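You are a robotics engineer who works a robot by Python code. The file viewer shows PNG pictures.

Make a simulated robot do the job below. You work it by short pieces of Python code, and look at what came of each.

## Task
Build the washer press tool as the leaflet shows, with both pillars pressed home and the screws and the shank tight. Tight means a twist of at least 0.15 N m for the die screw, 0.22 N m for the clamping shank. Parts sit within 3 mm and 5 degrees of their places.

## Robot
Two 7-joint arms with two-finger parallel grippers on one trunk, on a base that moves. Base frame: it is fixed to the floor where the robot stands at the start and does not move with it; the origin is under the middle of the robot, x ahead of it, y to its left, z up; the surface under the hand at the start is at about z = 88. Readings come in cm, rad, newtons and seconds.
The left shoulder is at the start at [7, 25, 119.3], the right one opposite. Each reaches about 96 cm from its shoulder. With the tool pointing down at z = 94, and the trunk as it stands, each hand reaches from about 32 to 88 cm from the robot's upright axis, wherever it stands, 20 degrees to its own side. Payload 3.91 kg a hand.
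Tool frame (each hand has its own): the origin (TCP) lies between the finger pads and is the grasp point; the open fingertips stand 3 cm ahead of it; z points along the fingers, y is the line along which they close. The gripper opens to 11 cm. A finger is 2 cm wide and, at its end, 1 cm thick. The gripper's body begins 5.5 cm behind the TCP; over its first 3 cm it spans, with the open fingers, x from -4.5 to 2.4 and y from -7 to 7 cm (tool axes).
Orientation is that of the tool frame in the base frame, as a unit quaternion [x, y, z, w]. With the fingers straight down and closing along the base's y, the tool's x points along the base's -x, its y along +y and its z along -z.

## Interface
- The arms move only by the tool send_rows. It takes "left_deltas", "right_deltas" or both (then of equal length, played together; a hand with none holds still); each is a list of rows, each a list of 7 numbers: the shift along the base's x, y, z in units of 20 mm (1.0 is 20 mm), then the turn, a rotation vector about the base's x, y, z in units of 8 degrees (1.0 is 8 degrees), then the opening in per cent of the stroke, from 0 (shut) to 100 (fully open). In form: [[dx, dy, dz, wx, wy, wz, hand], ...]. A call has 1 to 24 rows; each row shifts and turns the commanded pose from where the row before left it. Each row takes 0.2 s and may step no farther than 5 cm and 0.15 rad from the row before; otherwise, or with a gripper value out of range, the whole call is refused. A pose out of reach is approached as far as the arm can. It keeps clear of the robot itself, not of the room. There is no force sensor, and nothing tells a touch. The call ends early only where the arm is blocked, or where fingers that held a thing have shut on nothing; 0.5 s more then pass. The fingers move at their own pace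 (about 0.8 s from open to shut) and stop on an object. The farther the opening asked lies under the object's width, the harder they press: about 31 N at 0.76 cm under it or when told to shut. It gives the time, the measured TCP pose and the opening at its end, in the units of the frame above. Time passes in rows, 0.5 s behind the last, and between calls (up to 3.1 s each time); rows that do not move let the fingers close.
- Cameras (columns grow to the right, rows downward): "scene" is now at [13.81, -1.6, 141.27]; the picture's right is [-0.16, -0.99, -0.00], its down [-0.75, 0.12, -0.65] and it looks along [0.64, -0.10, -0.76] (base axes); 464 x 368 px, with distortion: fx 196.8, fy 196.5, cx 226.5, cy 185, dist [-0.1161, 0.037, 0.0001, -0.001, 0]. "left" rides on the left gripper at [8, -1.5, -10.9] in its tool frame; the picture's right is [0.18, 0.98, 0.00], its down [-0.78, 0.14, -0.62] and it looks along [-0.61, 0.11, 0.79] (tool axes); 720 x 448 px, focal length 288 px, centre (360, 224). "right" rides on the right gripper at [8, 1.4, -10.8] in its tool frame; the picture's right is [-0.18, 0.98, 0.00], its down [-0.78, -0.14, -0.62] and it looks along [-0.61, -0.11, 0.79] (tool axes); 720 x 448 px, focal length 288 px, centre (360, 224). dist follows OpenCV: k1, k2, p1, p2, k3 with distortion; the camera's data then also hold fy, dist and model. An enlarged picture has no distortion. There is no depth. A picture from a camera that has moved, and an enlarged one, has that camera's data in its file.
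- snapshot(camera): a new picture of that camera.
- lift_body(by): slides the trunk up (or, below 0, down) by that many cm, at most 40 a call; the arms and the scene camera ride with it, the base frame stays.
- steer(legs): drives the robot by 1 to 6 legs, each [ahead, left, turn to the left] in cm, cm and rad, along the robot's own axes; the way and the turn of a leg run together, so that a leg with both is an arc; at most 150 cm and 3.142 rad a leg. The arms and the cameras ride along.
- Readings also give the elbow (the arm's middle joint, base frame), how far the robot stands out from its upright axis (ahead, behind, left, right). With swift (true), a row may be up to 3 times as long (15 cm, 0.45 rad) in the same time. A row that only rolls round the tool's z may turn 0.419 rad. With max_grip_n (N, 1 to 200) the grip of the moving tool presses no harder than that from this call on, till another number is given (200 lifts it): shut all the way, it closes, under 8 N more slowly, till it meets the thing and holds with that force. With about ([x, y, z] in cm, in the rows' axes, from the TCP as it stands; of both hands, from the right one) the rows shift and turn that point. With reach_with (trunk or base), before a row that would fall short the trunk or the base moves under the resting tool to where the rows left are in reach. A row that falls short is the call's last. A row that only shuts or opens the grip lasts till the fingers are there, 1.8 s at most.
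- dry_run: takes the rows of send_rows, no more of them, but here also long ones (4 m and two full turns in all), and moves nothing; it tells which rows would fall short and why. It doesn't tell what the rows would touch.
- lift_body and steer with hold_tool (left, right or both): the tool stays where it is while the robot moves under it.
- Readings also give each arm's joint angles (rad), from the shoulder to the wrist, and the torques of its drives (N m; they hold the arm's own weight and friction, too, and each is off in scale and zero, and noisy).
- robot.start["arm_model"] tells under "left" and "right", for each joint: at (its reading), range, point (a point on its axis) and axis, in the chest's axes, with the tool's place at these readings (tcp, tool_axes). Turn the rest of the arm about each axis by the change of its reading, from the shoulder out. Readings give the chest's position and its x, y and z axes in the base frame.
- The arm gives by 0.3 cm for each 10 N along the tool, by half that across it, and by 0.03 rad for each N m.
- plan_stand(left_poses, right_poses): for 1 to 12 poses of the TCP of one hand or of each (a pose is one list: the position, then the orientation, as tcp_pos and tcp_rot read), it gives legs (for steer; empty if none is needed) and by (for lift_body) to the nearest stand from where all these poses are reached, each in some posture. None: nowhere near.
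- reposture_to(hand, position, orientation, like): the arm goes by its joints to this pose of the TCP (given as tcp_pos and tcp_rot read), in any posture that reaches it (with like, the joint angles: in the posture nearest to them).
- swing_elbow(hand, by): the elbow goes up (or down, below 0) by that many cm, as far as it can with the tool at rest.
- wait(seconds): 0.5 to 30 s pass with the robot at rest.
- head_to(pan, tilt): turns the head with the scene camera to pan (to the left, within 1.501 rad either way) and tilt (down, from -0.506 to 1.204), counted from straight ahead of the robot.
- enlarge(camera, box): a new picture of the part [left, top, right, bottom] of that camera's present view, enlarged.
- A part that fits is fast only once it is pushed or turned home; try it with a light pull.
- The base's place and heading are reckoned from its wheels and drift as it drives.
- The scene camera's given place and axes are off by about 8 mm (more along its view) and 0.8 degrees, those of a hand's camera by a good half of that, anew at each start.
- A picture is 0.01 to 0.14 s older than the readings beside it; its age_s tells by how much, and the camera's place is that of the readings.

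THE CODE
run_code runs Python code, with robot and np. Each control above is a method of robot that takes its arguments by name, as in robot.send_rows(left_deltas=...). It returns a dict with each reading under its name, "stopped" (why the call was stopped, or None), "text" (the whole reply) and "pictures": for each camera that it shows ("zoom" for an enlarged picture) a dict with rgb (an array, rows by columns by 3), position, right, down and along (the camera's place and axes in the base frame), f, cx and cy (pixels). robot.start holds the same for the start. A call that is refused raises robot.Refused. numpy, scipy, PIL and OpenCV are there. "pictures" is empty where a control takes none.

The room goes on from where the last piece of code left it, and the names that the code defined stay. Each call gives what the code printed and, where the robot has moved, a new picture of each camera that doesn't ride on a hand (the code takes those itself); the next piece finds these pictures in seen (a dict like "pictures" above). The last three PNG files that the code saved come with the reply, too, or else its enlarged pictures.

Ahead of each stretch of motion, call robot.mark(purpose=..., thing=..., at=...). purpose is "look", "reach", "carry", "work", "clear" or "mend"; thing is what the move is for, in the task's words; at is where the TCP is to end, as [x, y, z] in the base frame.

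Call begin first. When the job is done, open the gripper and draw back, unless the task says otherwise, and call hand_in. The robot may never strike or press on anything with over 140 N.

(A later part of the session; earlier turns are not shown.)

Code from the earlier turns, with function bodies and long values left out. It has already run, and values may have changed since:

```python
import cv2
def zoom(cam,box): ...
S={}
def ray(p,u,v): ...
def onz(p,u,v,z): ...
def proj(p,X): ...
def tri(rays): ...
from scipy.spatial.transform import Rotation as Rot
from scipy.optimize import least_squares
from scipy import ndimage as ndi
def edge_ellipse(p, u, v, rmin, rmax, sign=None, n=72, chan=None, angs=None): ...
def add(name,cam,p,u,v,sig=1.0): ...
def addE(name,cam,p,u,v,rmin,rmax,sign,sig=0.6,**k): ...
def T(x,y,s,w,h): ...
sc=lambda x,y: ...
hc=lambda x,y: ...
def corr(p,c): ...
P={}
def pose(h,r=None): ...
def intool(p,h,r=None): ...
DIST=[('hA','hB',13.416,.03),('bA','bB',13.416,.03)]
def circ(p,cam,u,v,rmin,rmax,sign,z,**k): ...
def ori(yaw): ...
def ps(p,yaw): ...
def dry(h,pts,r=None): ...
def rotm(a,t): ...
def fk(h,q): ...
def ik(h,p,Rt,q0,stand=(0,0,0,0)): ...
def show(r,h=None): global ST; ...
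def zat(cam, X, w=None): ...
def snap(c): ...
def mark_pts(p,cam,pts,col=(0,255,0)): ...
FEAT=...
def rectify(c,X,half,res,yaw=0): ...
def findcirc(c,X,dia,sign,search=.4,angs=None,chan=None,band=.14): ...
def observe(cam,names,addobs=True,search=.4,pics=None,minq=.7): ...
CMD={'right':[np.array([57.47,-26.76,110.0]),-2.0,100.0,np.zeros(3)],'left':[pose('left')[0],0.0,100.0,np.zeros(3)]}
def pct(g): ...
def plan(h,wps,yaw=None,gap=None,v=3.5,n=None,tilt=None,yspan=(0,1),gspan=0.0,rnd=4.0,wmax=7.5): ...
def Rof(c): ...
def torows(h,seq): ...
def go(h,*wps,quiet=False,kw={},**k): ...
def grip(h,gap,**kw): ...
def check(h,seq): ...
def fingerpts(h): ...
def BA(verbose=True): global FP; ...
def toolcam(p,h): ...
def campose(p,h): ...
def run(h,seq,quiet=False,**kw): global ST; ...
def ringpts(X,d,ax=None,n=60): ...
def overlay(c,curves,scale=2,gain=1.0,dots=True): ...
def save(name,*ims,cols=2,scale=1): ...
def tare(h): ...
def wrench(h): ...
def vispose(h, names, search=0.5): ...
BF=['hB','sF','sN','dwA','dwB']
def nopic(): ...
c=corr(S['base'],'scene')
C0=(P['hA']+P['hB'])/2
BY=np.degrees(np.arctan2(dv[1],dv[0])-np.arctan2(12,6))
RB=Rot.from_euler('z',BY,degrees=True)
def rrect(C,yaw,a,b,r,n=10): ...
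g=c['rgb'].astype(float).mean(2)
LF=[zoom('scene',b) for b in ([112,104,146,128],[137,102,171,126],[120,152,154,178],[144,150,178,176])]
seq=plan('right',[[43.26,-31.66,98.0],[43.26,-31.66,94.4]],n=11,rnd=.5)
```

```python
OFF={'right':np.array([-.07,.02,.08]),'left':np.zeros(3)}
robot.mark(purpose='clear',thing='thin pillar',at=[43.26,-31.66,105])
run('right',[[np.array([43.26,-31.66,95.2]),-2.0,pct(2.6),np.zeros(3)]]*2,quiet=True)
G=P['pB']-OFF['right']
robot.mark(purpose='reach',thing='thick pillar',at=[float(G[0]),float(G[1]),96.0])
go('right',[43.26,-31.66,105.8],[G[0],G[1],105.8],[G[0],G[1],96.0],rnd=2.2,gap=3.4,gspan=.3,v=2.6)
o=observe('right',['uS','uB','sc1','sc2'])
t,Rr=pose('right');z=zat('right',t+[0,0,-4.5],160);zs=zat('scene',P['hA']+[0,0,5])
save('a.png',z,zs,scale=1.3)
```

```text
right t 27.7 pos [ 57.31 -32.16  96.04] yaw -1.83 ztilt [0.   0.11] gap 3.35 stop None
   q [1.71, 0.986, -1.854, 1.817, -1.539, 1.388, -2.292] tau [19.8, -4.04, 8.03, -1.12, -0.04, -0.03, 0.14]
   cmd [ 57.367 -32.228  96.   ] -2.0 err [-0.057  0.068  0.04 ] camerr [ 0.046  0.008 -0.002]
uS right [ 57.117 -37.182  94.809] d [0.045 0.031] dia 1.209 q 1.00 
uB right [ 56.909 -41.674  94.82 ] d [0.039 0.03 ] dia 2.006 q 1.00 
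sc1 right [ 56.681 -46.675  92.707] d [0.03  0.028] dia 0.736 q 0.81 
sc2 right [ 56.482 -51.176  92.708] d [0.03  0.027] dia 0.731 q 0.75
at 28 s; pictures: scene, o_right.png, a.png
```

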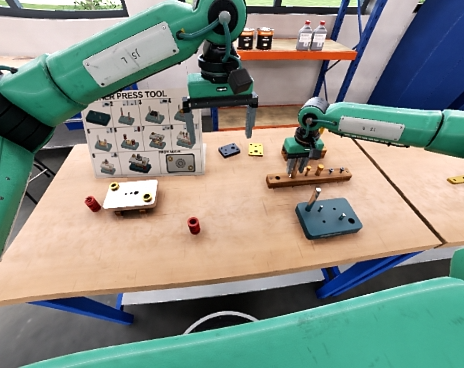

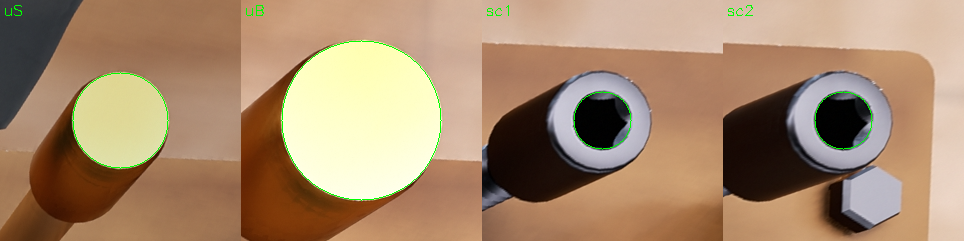

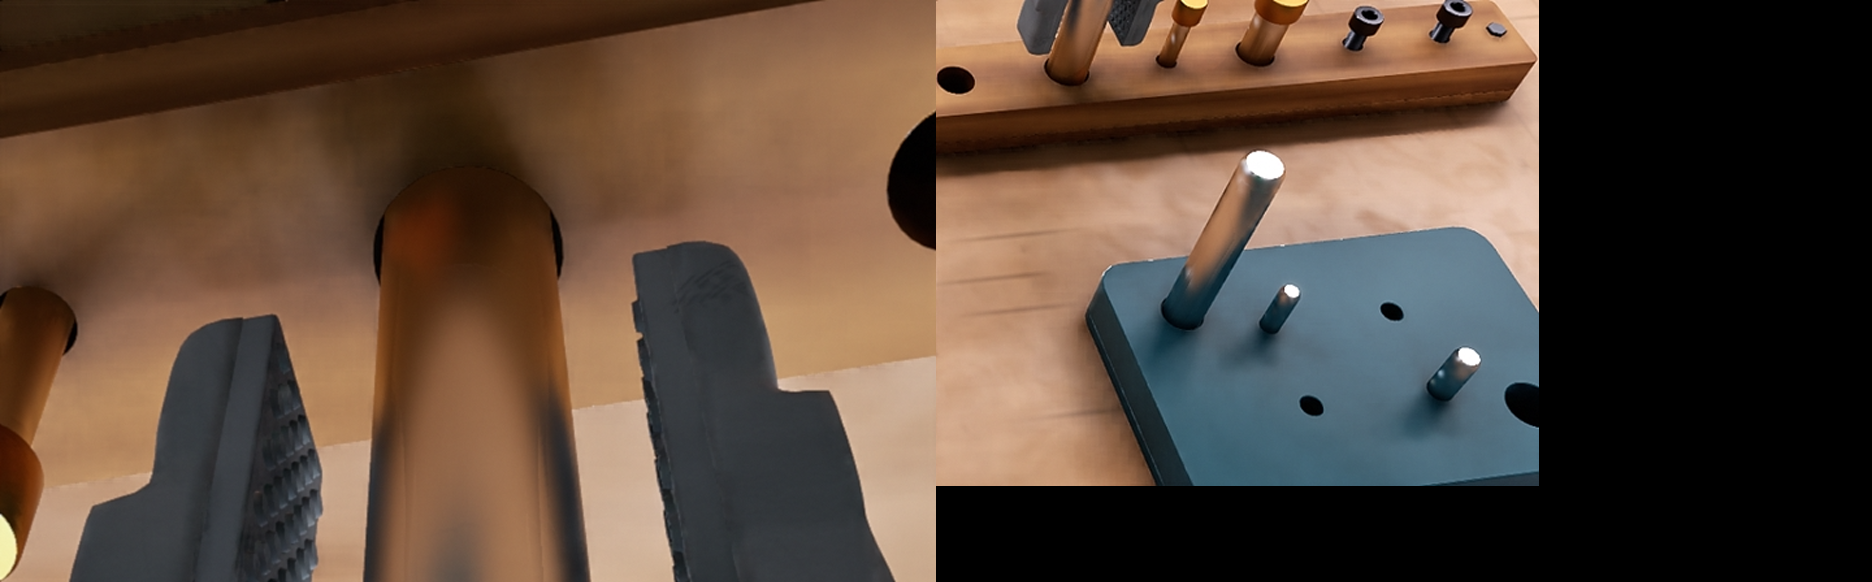

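```python
grip('right',0)
H=P['hB']-OFF['right']
robot.mark(purpose='carry',thing='thick pillar',at=[float(H[0]),float(H[1]),95.9])
seq=plan('right',[[G[0],G[1],103.3],[H[0],H[1],103.3],[H[0],H[1],99.3]],rnd=[3.5,2.2],v=2.9)
print(check('right',seq));run('right',seq)
tare('right')
BF=['sF','sN','dwA','dwB']
vispose('right',BF)
o=observe('right',['sF','sN','dwA','dwB'])
z=zat('right',P['hB']+[0,0,1]);zs=zat('scene',P['hB']+[0,0,1],50)
c=corr(z,'right');t,Rr=campose(z,'right')
Hh,d,q=findcirc(c,P['hB'],1.97,1,angs=np.arange(90,250,4));print('hole',Hh,d,q,'tool',Rr.inv().apply(Hh-t))
for zt in (6.9,7.1,7.3):
    X,d,q=findcirc(c,t+Rr.apply([0,0,zt]),1.9,-1,search=.3,angs=np.arange(125,220,3));print(zt,Rr.inv().apply(X-t),d,q)
B=t+Rr.apply([0,0,7.1])
save('a.png',overlay(c,[ringpts(Hh,1.97),ringpts(B,1.9)],1.3,1.4),overlay(corr(zs,'scene'),[ringpts(P['hB'],1.97,n=20),ringpts(P['hB']+[0,0,1.55],1.9,n=20)],2,1.4))
```

```text
right t 28.3 pos [ 57.25 -32.17  96.03] yaw -1.83 ztilt [-0.11  0.23] gap 1.88 stop None
   q [1.71, 0.986, -1.852, 1.819, -1.538, 1.389, -2.292] tau [20.78, -4.09, 8.66, -1.12, -0.07, -0.01, 0.13]
   cmd [ 57.367 -32.228  96.   ] -2.0 err [-0.117  0.058  0.03 ] camerr [-0.019  0.042  0.036]
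every row is in reach
right t 31.6 pos [ 36.78 -43.39  99.25] yaw -1.83 ztilt [-0.11  0.23] gap 1.88 stop None
   q [1.782, 1.634, -1.796, 2.316, -1.59, 1.566, -2.428] tau [8.65, -6.06, 7.44, -0.78, -0.1, -0.01, 0.09]
   cmd [ 36.887 -43.453  99.3  ] -2.0 err [-0.107  0.063 -0.05 ] camerr [-0.018  0.052  0.15 ]
   vis [ 36.809 -43.448  99.481] vis-cmd [-0.078  0.005  0.181] 3 [0.008 0.009 0.007]
sF right [ 41.886 -40.275  90.742] d [0.049 0.035] dia 0.902 q 0.65 REJ
sN right [ 38.266 -34.752  90.74 ] d [0.053 0.039] dia 0.903 q 0.83 
dwA right [ 42.03  -34.872  93.26 ] d [0.027 0.038] dia 0.576 q 1.00 
dwB right [ 38.07  -40.137  93.264] d [0.042 0.038] dia 0.773 q 1.00 
hole [ 36.846 -43.399  90.737] 1.9125798438055146 0.875 tool [ 0.026 -0.02   8.713]
6.9 [0.132 0.001 6.9  ] 1.8899841364528192 1.0
7.1 [ 0.043 -0.015  7.1  ] 1.9050472943848913 1.0
7.3 [-0.049 -0.03   7.3  ] 1.9252644186539383 1.0
at 32 s; pictures: scene, o_right.png, a.png
```

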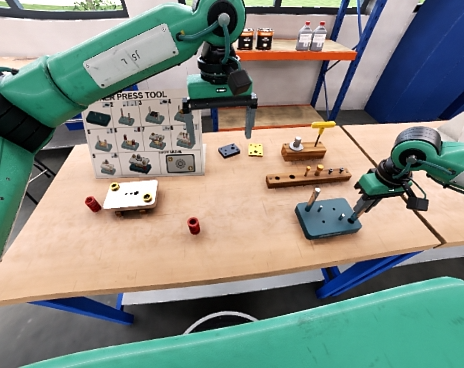

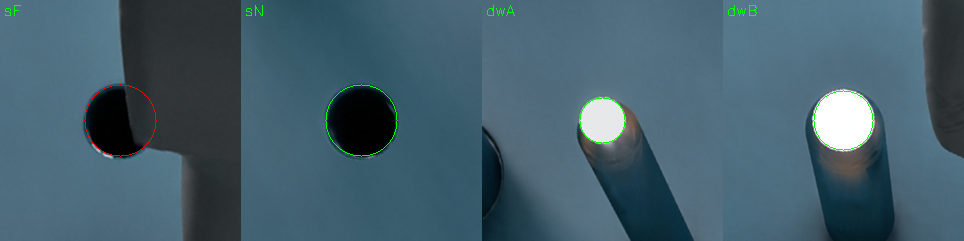

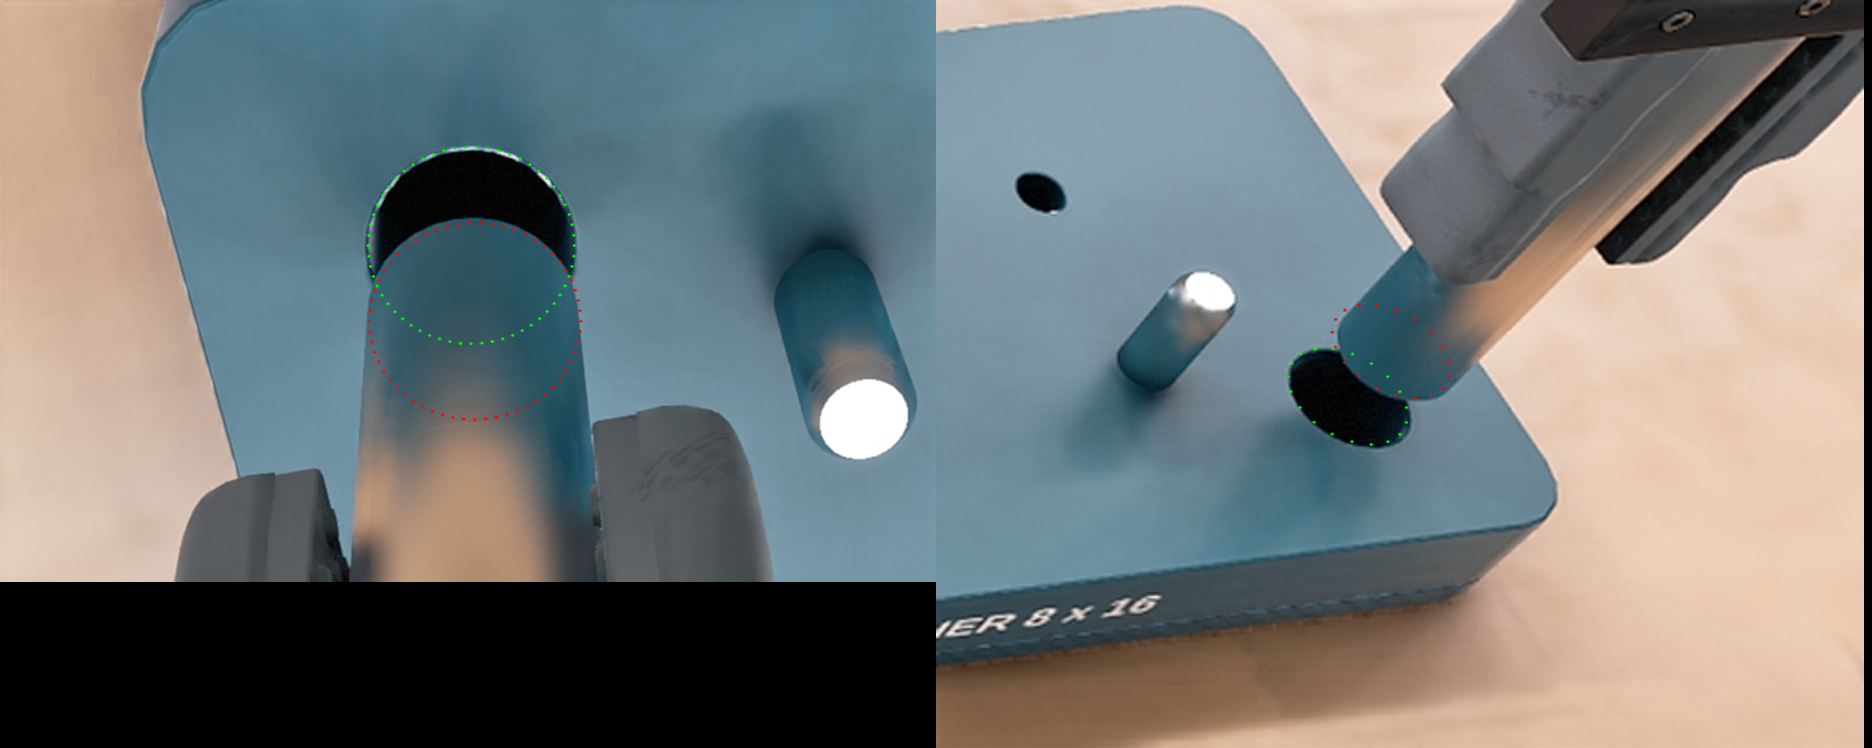

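```python
robot.mark(purpose='work',thing='thick pillar',at=[float(H[0]),float(H[1]),95.9])
go('right',[H[0]+.02,H[1],94.67],n=11)
wrench('right');zp=vispose('right',BF);nopic()
```

```text
right t 33.9 pos [ 36.7  -43.4   95.77] yaw -1.83 ztilt [ 0.11 -0.  ] gap 1.88 stop None
   q [1.702, 1.623, -1.841, 2.3, -1.67, 1.471, -2.428] tau [0.77, -4.06, -0.32, -1.88, -0.44, -0.7, 0.08]
   cmd [ 36.907 -43.453  94.67 ] -2.0 err [-0.207  0.053  1.1  ] camerr [-0.032  0.092  1.171]
   load on hand [ 1.73  2.24 27.92 -0.58  1.09 -0.01]
   vis [ 36.849 -43.44   95.938] vis-cmd [-0.057  0.013  1.268] 3 [0.003 0.01  0.007]
at 34 s; pictures: scene, n.png
```

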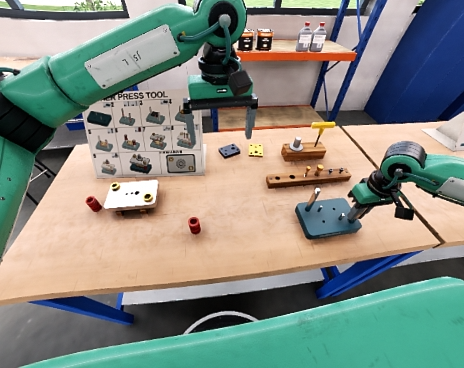

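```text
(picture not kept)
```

```python
go('right',[H[0]+.02,H[1],95.98],n=5)
wrench('right');zq=vispose('right',BF)
def plate(names):
    # holes in the base's own axes (x short, y long)
    loc=np.array([[1.9,2.7],[-1.9,2.7],[1.9,-2.7],[-1.9,-2.7],[0,1.7],[0,-1.7]]);W=np.array([P[n] for n in names])
    return fit2d(loc,W)
def fit2d(loc,W):
    loc=np.array(loc,float);W=np.array(W);a=(loc-loc.mean(0))@[1,1j];b=(W[:,:2]-W[:,:2].mean(0))@[1,1j];s=(b*a.conj()).sum()/(abs(a)**2).sum()
    u=s/abs(s);c=W[:,:2].mean(0)@[1,1j]-u*(loc.mean(0)@[1,1j])
    return np.array([c.real,c.imag,W[:,2].mean()]),np.degrees(np.angle(s)),abs(s),np.abs(b-a*s).max()
DN=['d1','d2','d3','d4','ds','db'];YN=['y2','y1','y4','y3','ys','yb']
print(plate(DN),plate(YN))
c=corr(S['plates'],'scene');D,dy,_,_=plate(DN);Y,yy,_,_=plate(YN)
save('a.png',overlay(c,[rrect(D,dy,5.2,7,.4),rrect(np.r_[D[:2],87.95],dy,5.2,7,.4),rrect(Y,yy,5.2,7,.4),rrect(np.r_[Y[:2],87.95],yy,5.2,7,.4)],4,1.5)[400:1100])
```

```text
right t 35.3 pos [ 36.7  -43.41  95.77] yaw -1.83 ztilt [ 0.11 -0.  ] gap 1.88 stop None
   q [1.7, 1.627, -1.833, 2.311, -1.669, 1.477, -2.421] tau [9.96, -4.66, 9.25, -0.29, -0.09, 0.08, 0.12]
   cmd [ 36.907 -43.453  95.98 ] -2.0 err [-0.207  0.043 -0.21 ] camerr [-0.025  0.097 -0.132]
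   load on hand [ 4.02  2.03 -6.25 -0.33  0.68  0.03]
   vis [ 36.853 -43.443  95.937] vis-cmd [-0.054  0.009 -0.043] 3 [0.004 0.011 0.008]
(array([ 77.662, -13.065,  89.334]), np.float64(19.235787520220402), np.float64(1.0024659295425142), np.float64(0.0031089710048420906)) (array([ 76.725, -24.152,  88.723]), np.float64(-104.16875030757191), np.float64(1.0028325011340082), np.float64(0.00452849344320198))
at 35 s; pictures: scene, a.png
```

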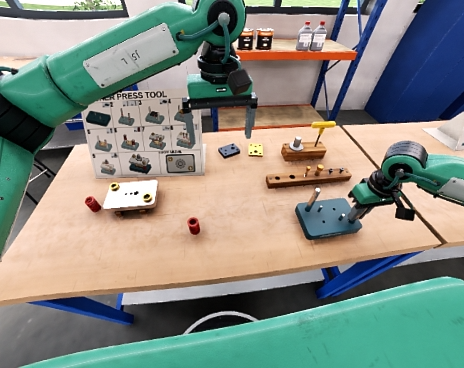

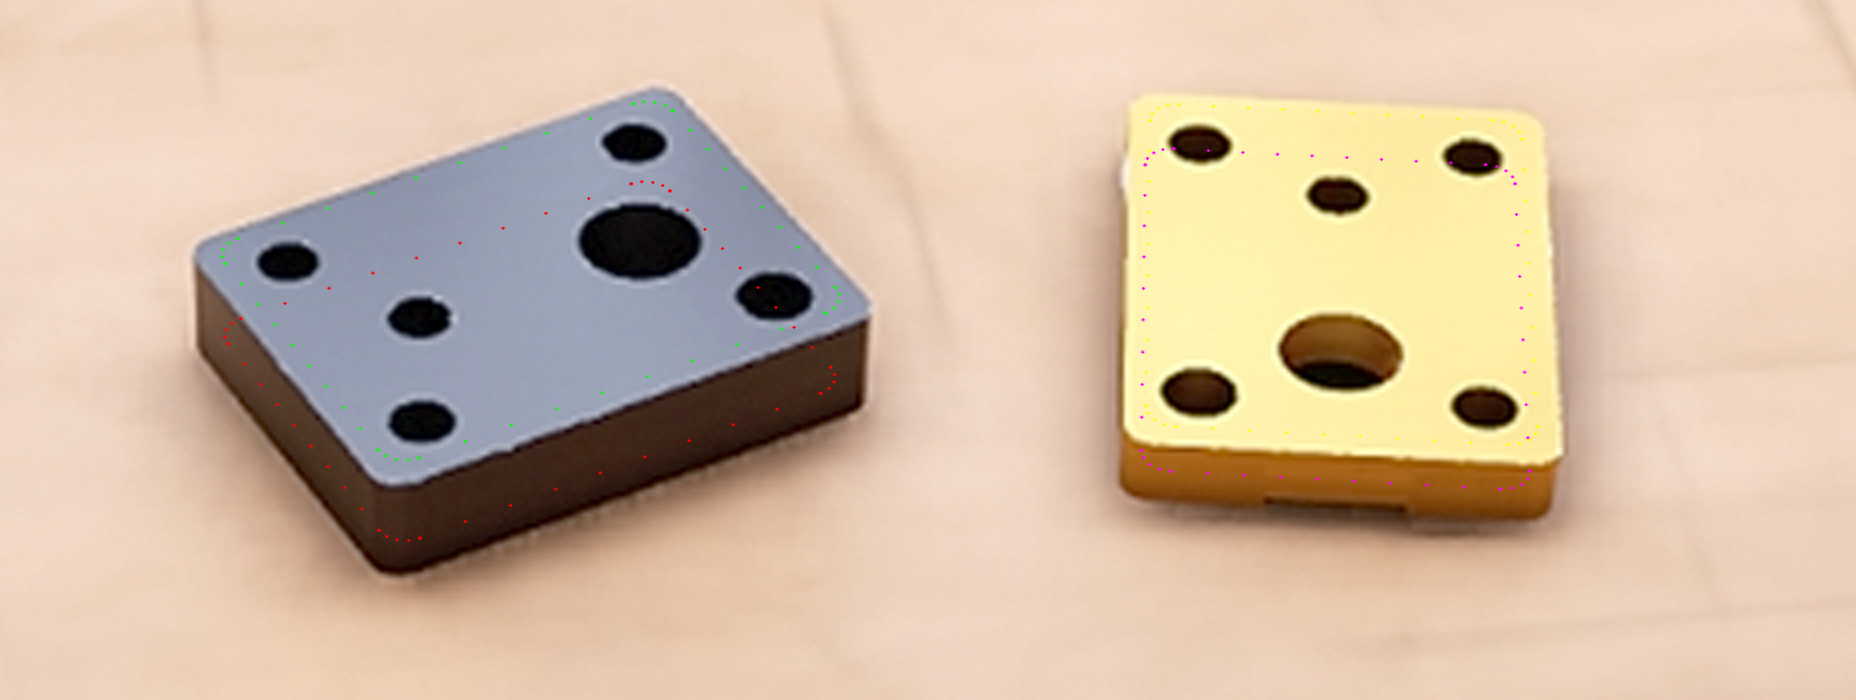

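```python
zl=zoom('scene',[80,80,220,191]);c=corr(zl,'scene')
zk=zoom('scene',[295,108,350,152])
save('a.png',zl,zk,scale=2)
```

```text
at 35 s; pictures: a.png
```

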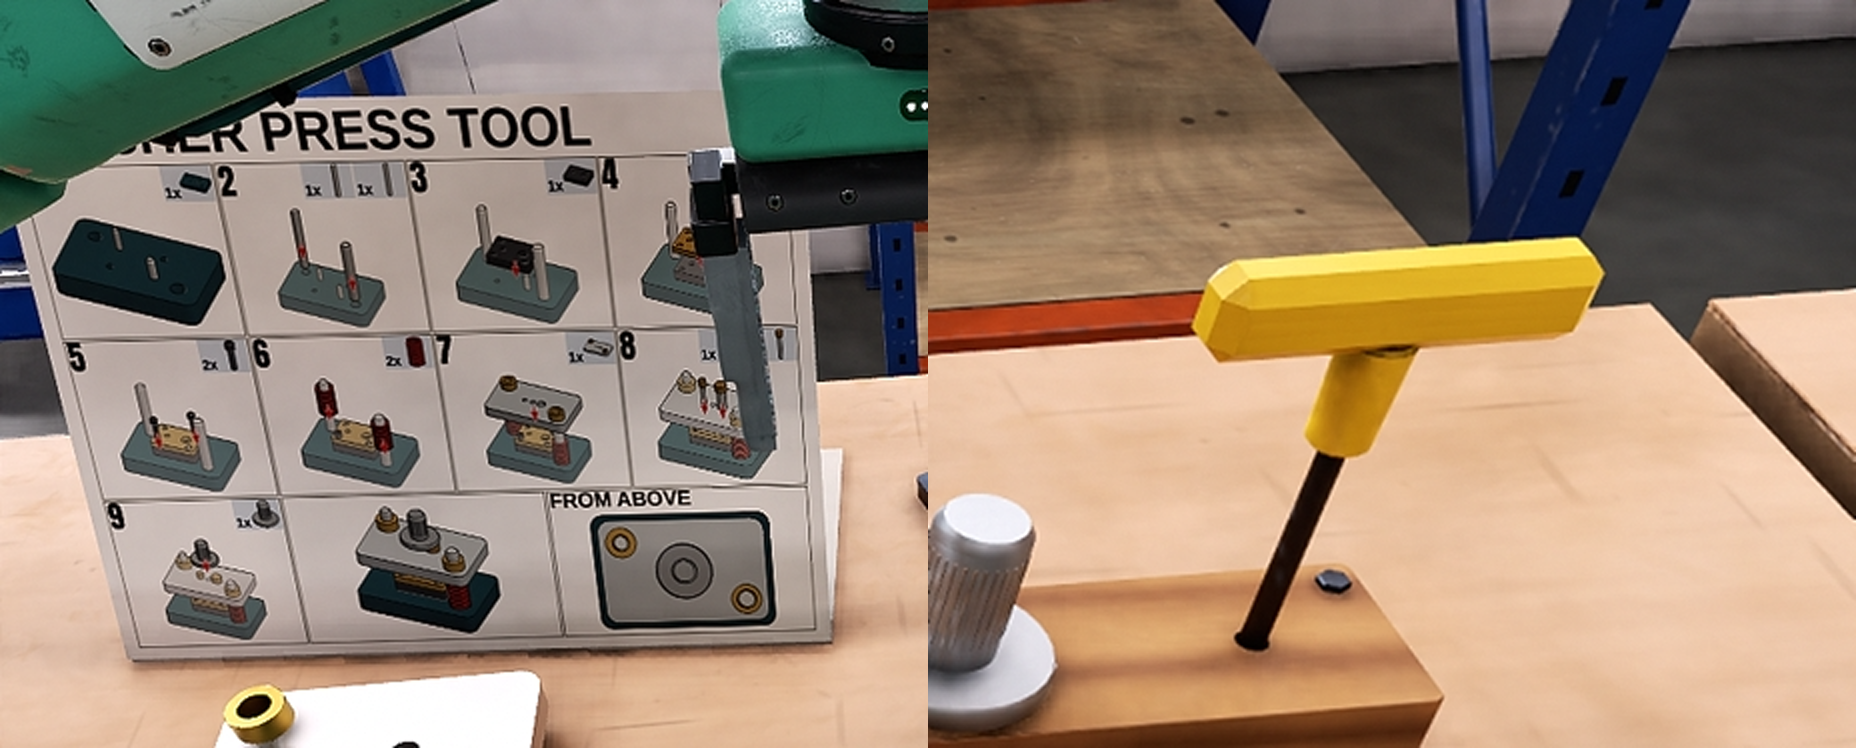

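```python
for xy in [(129,660),(832,644),(842,450)]:print(onz(c,*sc(*xy),88.0))
def toolpt(p,yaw,v): return np.array(p)+ori(yaw).apply(v)
GD=D+Rot.from_euler('z',dy,degrees=True).apply([0,.4,0]);GD[2]=91.3
print(GD,toolpt(GD,dy-90,[8.7,1.5,-11.6]))
seq=plan('right',[[H[0]+.02,H[1],106.5],[GD[0]-3,GD[1]-2,104],[GD[0],GD[1],96]],rnd=[2.2,6],yaw=dy-90,yspan=(.17,.95),gap=7.6,gspan=.2,v=3.6)
print(len(seq),check('right',seq))
```

```text
[71.138 40.27  88.   ]
[65.54  -1.583 88.   ]
[84.52  -3.971 88.   ]
[ 77.53  -12.687  91.3  ] [ 76.08   -3.978 102.9  ]
24 every row is in reach
at 35 s; pictures: scene
```

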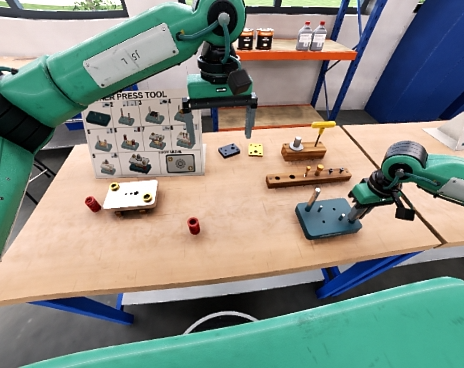

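```python
def yawramp(seq,y0,y1,k0,k1,ease=.1):
    n=k1-k0;u=(np.arange(n)+.5)/n;w=np.minimum(1,np.minimum(u,1-u)/ease);s=np.cumsum(w)/w.sum()
    for k,c in enumerate(seq): c[1]=y0 if k<k0 else (y1 if k>=k1 else y0+(y1-y0)*s[k-k0])
    return seq
GD=D+Rot.from_euler('z',dy,degrees=True).apply([0,-.2,0]);GD[2]=91.3
p0=CMD['right'][0].copy();p0[2]=95.8
robot.mark(purpose='clear',thing='thick pillar',at=[float(p0[0]),float(p0[1]),106])
run('right',[[p0,-2.0,pct(2.8),np.zeros(3)]]*2,quiet=True)
seq=plan('right',[[p0[0],p0[1],107],[GD[0]-2,GD[1]-2,105],[GD[0],GD[1],95.5]],rnd=[2.2,6],gap=7.6,gspan=.22,n=41)
yawramp(seq,-2,dy-270,8,41,.08)
print(max(abs(r[5]) for r in torows('right',seq))*8,[c[0].round(1) for c in seq[7:13]],check('right',seq))
```

```text
8.180586957481568 [array([ 36.9, -43.5, 102.6]), array([ 36.9, -43.5, 104.4]), array([ 37.3, -43.2, 106.3]), array([ 38.9, -42. , 106.9]), array([ 40.6, -40.7, 106.8]), array([ 42.4, -39.5, 106.7])] every row is in reach
at 36 s; pictures: scene
```

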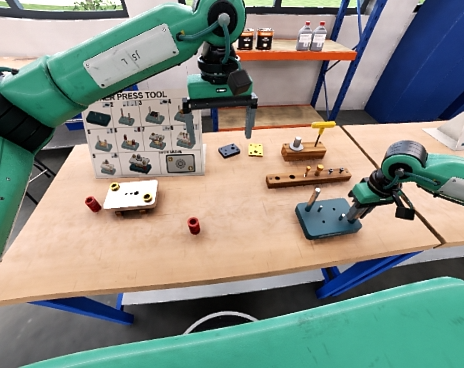

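```python
robot.mark(purpose='reach',thing='die plate',at=[float(v) for v in GD])
run('right',seq)
o=observe('right',DN+YN,search=.6)
print(plate(DN))
a=snap('right');zs=zat('scene',GD+[0,0,4],90);save('a.png',a,zs,scale=1.3)
```

```text
right t 45.6 pos [ 77.71 -13.22  95.59] yaw 109.38 ztilt [-0.12  0.23] gap 7.62 stop None
   q [1.649, 0.232, -1.915, 0.881, -1.3, 1.368, 1.841] tau [29.94, -1.81, 5.57, -3.05, -0.14, -0.11, 0.09]
   cmd [ 77.728 -13.253  95.5  ] -250.76 err [-0.018  0.033  0.09 ] camerr [-0.036  0.062  0.125]
d1 right [78.412 -9.699 89.333] d [-0.155  0.18 ] dia 0.851 q 1.00 
d2 right [ 74.783 -10.978  89.334] d [-0.192  0.159] dia 0.899 q 1.00 
d3 right [ 80.214 -14.855  89.333] d [-0.137  0.139] dia 0.910 q 1.00 
d4 right [ 76.583 -16.123  89.335] d [-0.173  0.124] dia 1.054 q 0.99 
ds right [ 76.929 -11.292  89.333] d [-0.171  0.162] dia 0.878 q 1.00 
db right [ 78.068 -14.533  89.333] d [-0.155  0.143] dia 1.690 q 0.86 
y2 outside
y1 outside
y4 outside
y3 right [ 74.354 -21.568  88.724] d [-0.213  0.071] dia 1.056 q 0.94 
ys outside
yb outside
(array([ 77.662, -13.065,  89.334]), np.float64(19.235787520220402), np.float64(1.0024659295425142), np.float64(0.0031089710048420906))
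at 46 s; pictures: scene, o_right.png, a.png
```

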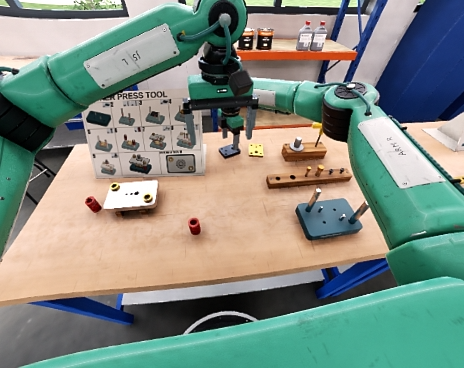

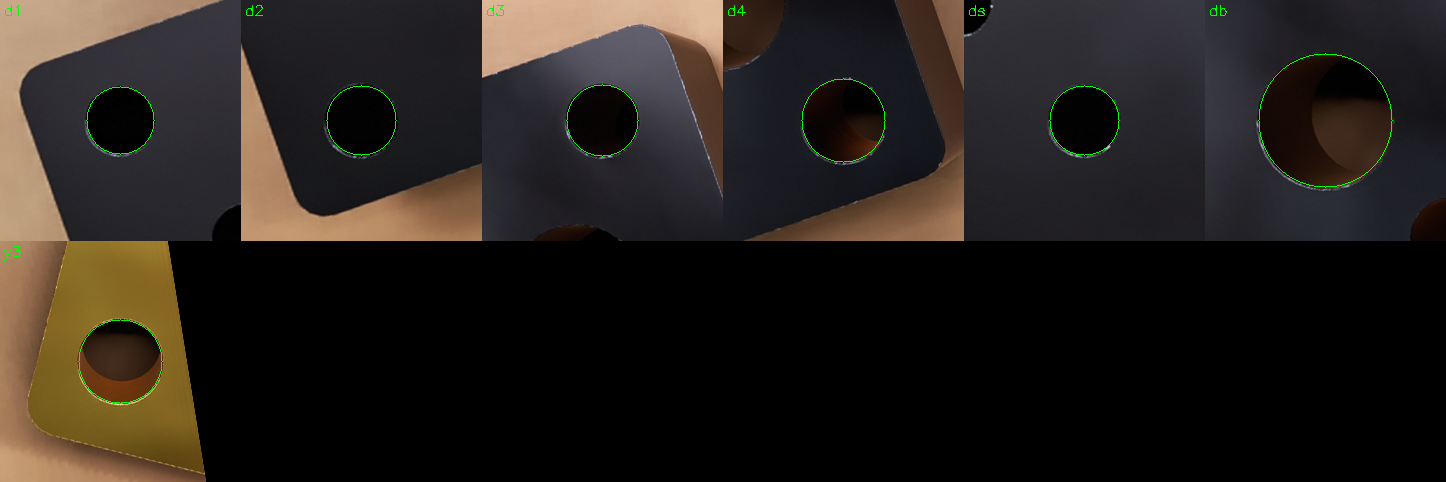

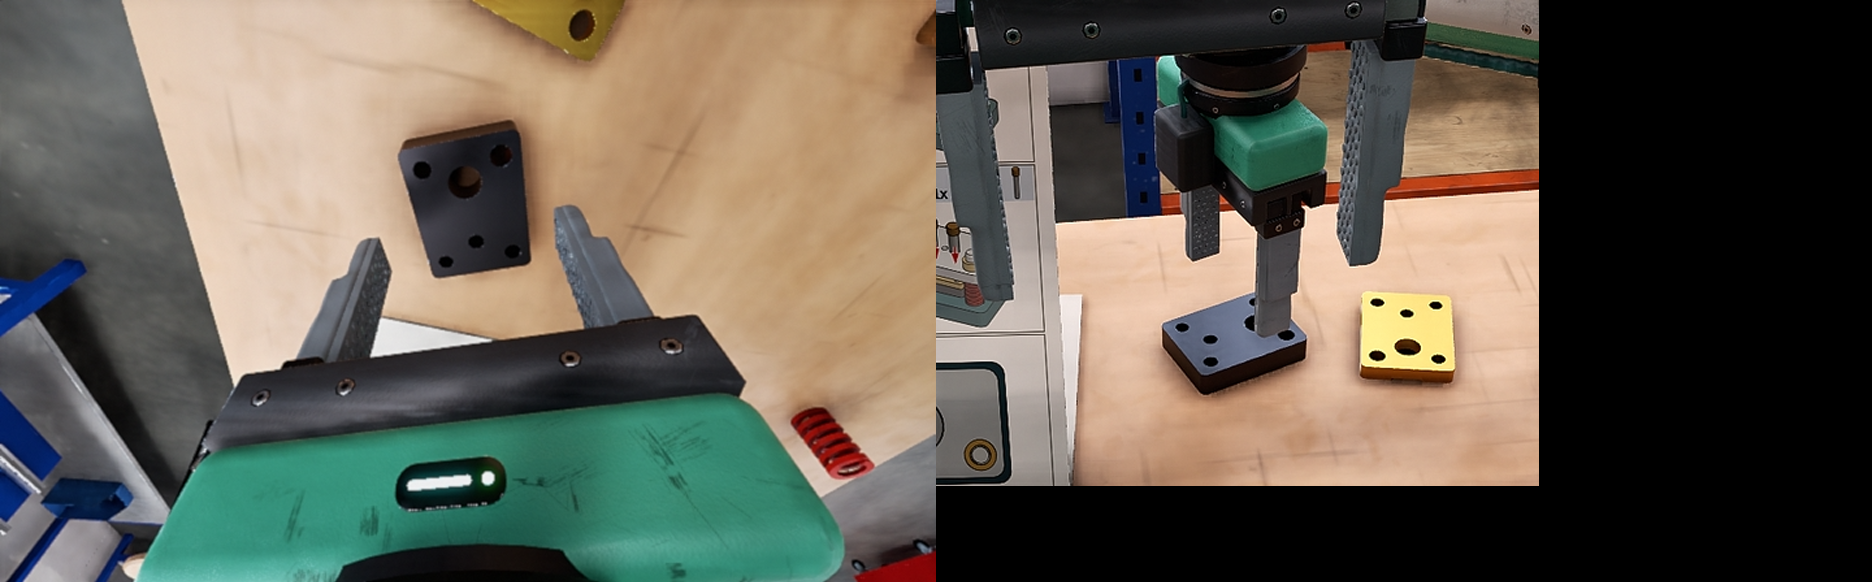

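```python
DIST+=[('d1','d4',6.603,.01),('d2','d3',6.603,.01),('y1','y4',6.603,.01),('y2','y3',6.603,.01),('dwA','dwB',6.603,.01),('sF','sN',6.603,.015)]
BA(['hA','hB','dwA','dwB','db','yb','sc1','sc2','uS','uB'])
D,dy,_,_=plate(DN);Y,yy,_,_=plate(YN);print(plate(DN),plate(YN))
T_=vispose('right',DN)
```

```text
cost 27.546463714249228 376 2.6985171795212928 FP [0.975 0.067 3.002]
scene [-0.008  0.063  0.61 ] [0.593 0.061 0.161] [0.103 0.112 0.1  ] [0.125 0.104 0.099]
left [-0.146 -0.275 -0.416] [-0.369 -0.221 -0.233] [0.036 0.047 0.073] [0.124 0.111 0.078]
right [-0.103  0.015 -1.187] [-0.541  0.369  0.275] [0.025 0.044 0.076] [0.106 0.075 0.067]
finger res [ 0.2 -0.1 -0.   0.2  0.2  1.3 -0.  -1.3 -0.  -0.7 -0.2  0.5  0.1 -0.7 -0.1  0.9 -0.3  0.2  0.2 -0.2  0.2  0.1  0.3  0.2  0.1  0.   0.3 -0.7 -0.4
  0.6]
scene [ 13.81  -1.6  141.27] [-0.007 -0.005 -0.004] [ 0.028  0.001 -0.002]
right [ 35.6  -45.35 131.79] [0.008 0.069 0.049] [-0.098  0.016 -0.012]
left [ 41.77  -7.57 128.97] [ 0.032 -0.002  0.035] [-0.032  0.004 -0.029]
right [ 49.53 -25.12 120.68] [-0.004  0.045 -0.047] [0.001 0.033 0.028]
right [ 49.77 -25.2  115.01] [ 0.005 -0.01  -0.046] [-0.008 -0.033 -0.008]
right [ 49.64 -25.   106.93] [-0.057 -0.06  -0.   ] [0.031 0.004 0.043]
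right [ 35.19 -29.98 110.64] [ 0.05  -0.012  0.001] [ 0.01   0.02  -0.018]
right [ 49.47 -30.59 106.75] [-0.022 -0.009 -0.009] [-0.01  -0.    -0.039]
right [ 28.92 -41.78 110.2 ] [-0.025 -0.004 -0.021] [ 0.015 -0.022  0.015]
right [ 79.02 -21.24 106.34] [-0.026 -0.038  0.026] [ 0.012 -0.023  0.008]
hA [ 43.225 -31.627  90.769] [0.043 0.036 0.087]
hB [ 36.835 -43.405  90.769] [0.047 0.039 0.087]
dwA [ 42.011 -34.882  93.288] [0.042 0.033 0.085]
dwB [ 38.041 -40.155  93.285] [0.044 0.035 0.085]
db [ 78.12  -14.649  89.529] [0.048 0.045 0.094]
uS [ 57.058 -37.182  94.887] [0.044 0.031 0.086]
uB [ 56.859 -41.669  94.893] [0.047 0.034 0.087]
sc1 [ 56.647 -46.666  92.778] [0.051 0.039 0.09 ]
sc2 [ 56.452 -51.159  92.779] [0.054 0.043 0.092]
yb [ 74.961 -23.689  88.932] [0.052 0.043 0.095]
(array([ 77.556, -13.047,  89.53 ]), np.float64(19.30149737352285), np.float64(0.9999656422614703), np.float64(0.00313238564966306)) (array([ 76.613, -24.105,  88.933]), np.float64(-104.10157793880238), np.float64(1.0002659668096257), np.float64(0.0034331737369430178))
   vis [ 77.727 -13.2    95.576] vis-cmd [-0.     0.053  0.076] 6 [0.001 0.001 0.004 0.003 0.001 0.001]
at 46 s; pictures: 423_zoom.png, 425_zoom.png, 427_zoom.png
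```

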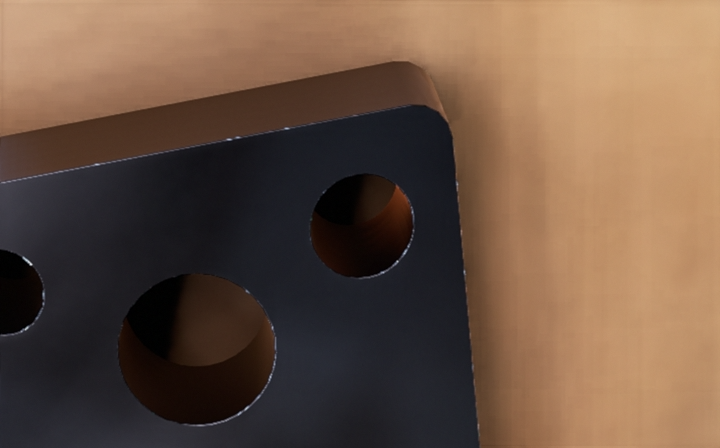

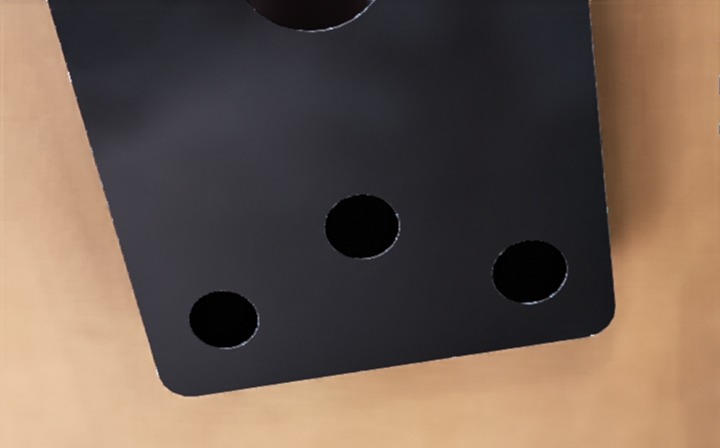

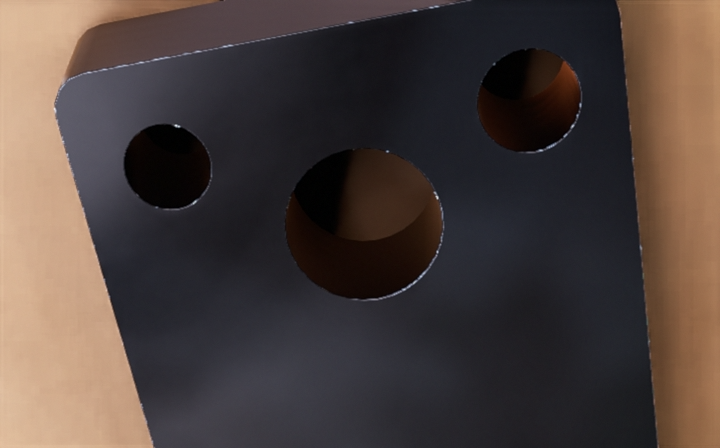

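```python
LOC=np.array([[1.9,2.7,0],[-1.9,2.7,0],[1.9,-2.7,0],[-1.9,-2.7,0],[0,1.7,0],[0,-1.7,0]]);LD=[.83,.87,.87,1.03,.86,1.66]
def inhand(h,loc,dias,t0,R0_,search=.4,signs=None,minq=.7):
    # pose (tool frame) of a held part from its circles
    obs=[];ims=[]
    for i,(l,d0) in enumerate(zip(loc,dias)):
        t,Rr=campose(snap(h),h);X0=t+Rr.apply(t0+R0_.apply(l));p=zat(h,X0);c=corr(p,h)
        X,d,q=findcirc(c,X0,d0,1 if signs is None else signs[i],search=search);ok=q>minq and abs(d-d0)<.12
        im=rectify(c,X,1.5,.0125);cv2.circle(im,(120,120),int(d/2/.0125),(0,255,0) if ok else (255,0,0),1);ims.append(im)
        if ok:obs.append((l,toolcam(p,h),proj(c,X)))
    save('h.png',*ims,cols=6)
    def f(x):
        Rp=Rot.from_rotvec(x[3:])*R0_
        return np.r_[np.concatenate([(proj(c,x[:3]+Rp.apply(l))-uv) for l,c,uv in obs])/.8,x[3:]/.03,(x[:3]-t0)/.3]
    s=least_squares(f,np.r_[t0,0,0,0]);print('   in hand',s.x[:3],'rot',np.degrees(s.x[3:]),'n',len(obs),'res',np.abs(s.fun).max().round(2))
    return s.x[:3],Rot.from_rotvec(s.x[3:])*R0_
RZ=lambda a:Rot.from_euler('z',a,degrees=True)
GD=D+RZ(dy).apply([0,-.2,0])-[0,.05,0];GD[2]=91.12
go('right',[GD[0],GD[1],93.5],GD,yaw=dy-270-.1,v=1.4,rnd=.8)
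grip('right',0)
tP,RP=inhand('right',LOC,LD,np.array([-.2,0,1.67]),ori(dy-270).inv()*RZ(dy))
```

```text
right t 47.1 pos [ 77.57 -13.22  91.24] yaw 109.38 ztilt [-0.12  0.23] gap 7.62 stop None
   q [1.59, 0.222, -1.927, 0.86, -1.323, 1.316, 1.836] tau [29.95, -1.51, 5.53, -2.72, -0.14, -0.04, 0.15]
   cmd [ 77.622 -13.285  91.12 ] -250.8 err [-0.052  0.065  0.12 ] camerr [-0.004  0.033  0.118]
right t 48.1 pos [ 77.69 -13.16  91.18] yaw 109.38 ztilt [-0.12  0.23] gap 5.81 stop None
   q [1.587, 0.22, -1.925, 0.855, -1.321, 1.316, 1.831] tau [29.61, -2.04, 4.9, -3.08, -0.3, -0.27, 0.15]
   cmd [ 77.622 -13.285  91.12 ] -250.8 err [0.068 0.125 0.06 ] camerr [0.055 0.085 0.129]
   in hand [-0.217 -0.001  1.662] rot [ 0.123  0.356 -0.017] n 6 res 0.21
at 48 s; pictures: scene, h.png
```

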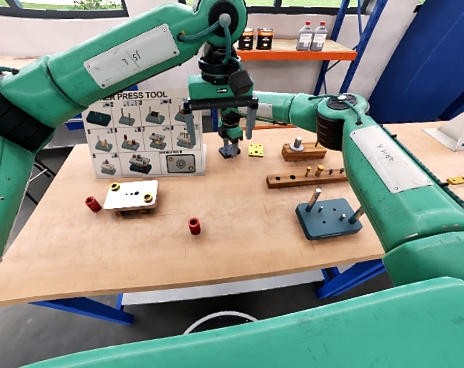

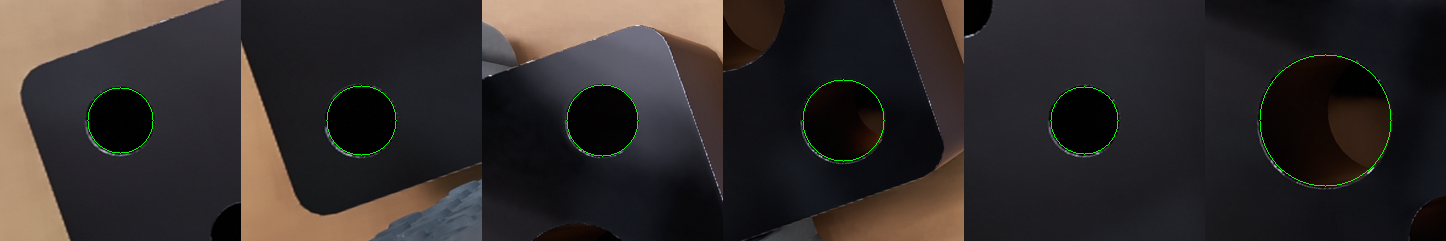

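```python
BL={'hA':[3,6],'hB':[-3,-6],'dwA':[1.9,2.7],'dwB':[-1.9,-2.7],'sN':[-1.9,2.7],'sF':[1.9,-2.7]}
def basefit():
    global C0,BY,RB
    C0,BY,s_,e_=fit2d(list(BL.values()),[P[n] for n in BL]);C0[2]=np.mean([P[n][2] for n in('hA','hB','sF','sN')]);RB=RZ(BY);print('base',C0,BY,s_,e_)
basefit()
P['tA']=P['hA']+[0,0,9.6];P['tB']=P['hB']+[0,0,9.6];FEAT['tA']=FEAT['pA'];FEAT['tB']=FEAT['pB']
observe('scene',['tA','tB','dwA','dwB','sN','sF','uB','uS'])
E=C0+RB.apply([0,-.217,0])-OFF['right']
robot.mark(purpose='carry',thing='die plate',at=[float(E[0]),float(E[1]),94.0])
seq=plan('right',[[GD[0],GD[1],96],[GD[0]-14,GD[1]-9,105.8],[E[0],E[1],106],[E[0],E[1],100.5]],rnd=[3,8,2.4],yaw=BY-270-.15,yspan=(.1,.85),v=3.4,n=24)
print(check('right',seq));run('right',seq);tare('right')
tP,RP=inhand('right',LOC,LD,tP,RP)
a=snap('right');zs=zat('scene',C0+[0,0,4],90);save('a.png',a,zs,scale=1.3)
o=observe('right',['tB','dwB','sF'])
```

```text
base [ 40.031 -37.52   90.773] -1.8843317053563164 0.9990665053943696 0.01344868605938596
tA scene [ 43.18  -31.643 100.369] d [-0.045 -0.016] dia 1.326 q 0.89 
tB scene [ 36.985 -42.975 100.369] d [0.15 0.43] dia 1.664 q 0.26 REJ
dwA scene [ 41.974 -34.902  93.288] d [-0.036 -0.019] dia 0.603 q 0.90 
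dwB scene [ 38.001 -40.183  93.285] d [-0.039 -0.028] dia 0.801 q 0.90 
sN scene [ 38.157 -34.772  90.776] d [-0.068 -0.005] dia 0.898 q 0.99 
sF scene [ 41.807 -40.275  90.776] d [-0.046  0.007] dia 0.888 q 0.92 
uB scene [ 56.815 -41.655  94.893] d [-0.043  0.015] dia 1.986 q 0.78 
uS scene [ 57.012 -37.182  94.887] d [-0.046  0.001] dia 1.202 q 0.79 
every row is in reach
right t 53.2 pos [ 40.17 -37.68 100.68] yaw 88.22 ztilt [-0.   -0.16] gap 5.81 stop None
   q [2.054, 1.421, -2.07, 2.307, -1.539, 1.51, 2.47] tau [12.57, -9.69, 8.09, -1.34, -0.02, -0.06, 0.07]
   cmd [ 40.094 -37.757 100.5  ] -272.03 err [0.076 0.077 0.18 ] camerr [0.001 0.008 0.106]
   in hand [-0.212  0.     1.654] rot [ 0.136 -0.026  0.04 ] n 4 res 0.08
tB right [ 36.764 -43.361 100.369] d [-0.071  0.044] dia 1.621 q 0.49 REJ
dwB right [ 37.884 -40.225  93.285] d [-0.157 -0.07 ] dia 0.780 q 0.42 REJ
sF right [ 41.789 -40.292  90.776] d [-0.063 -0.009] dia 0.856 q 0.81
at 53 s; pictures: scene, h.png, a.png, o_right.png
```

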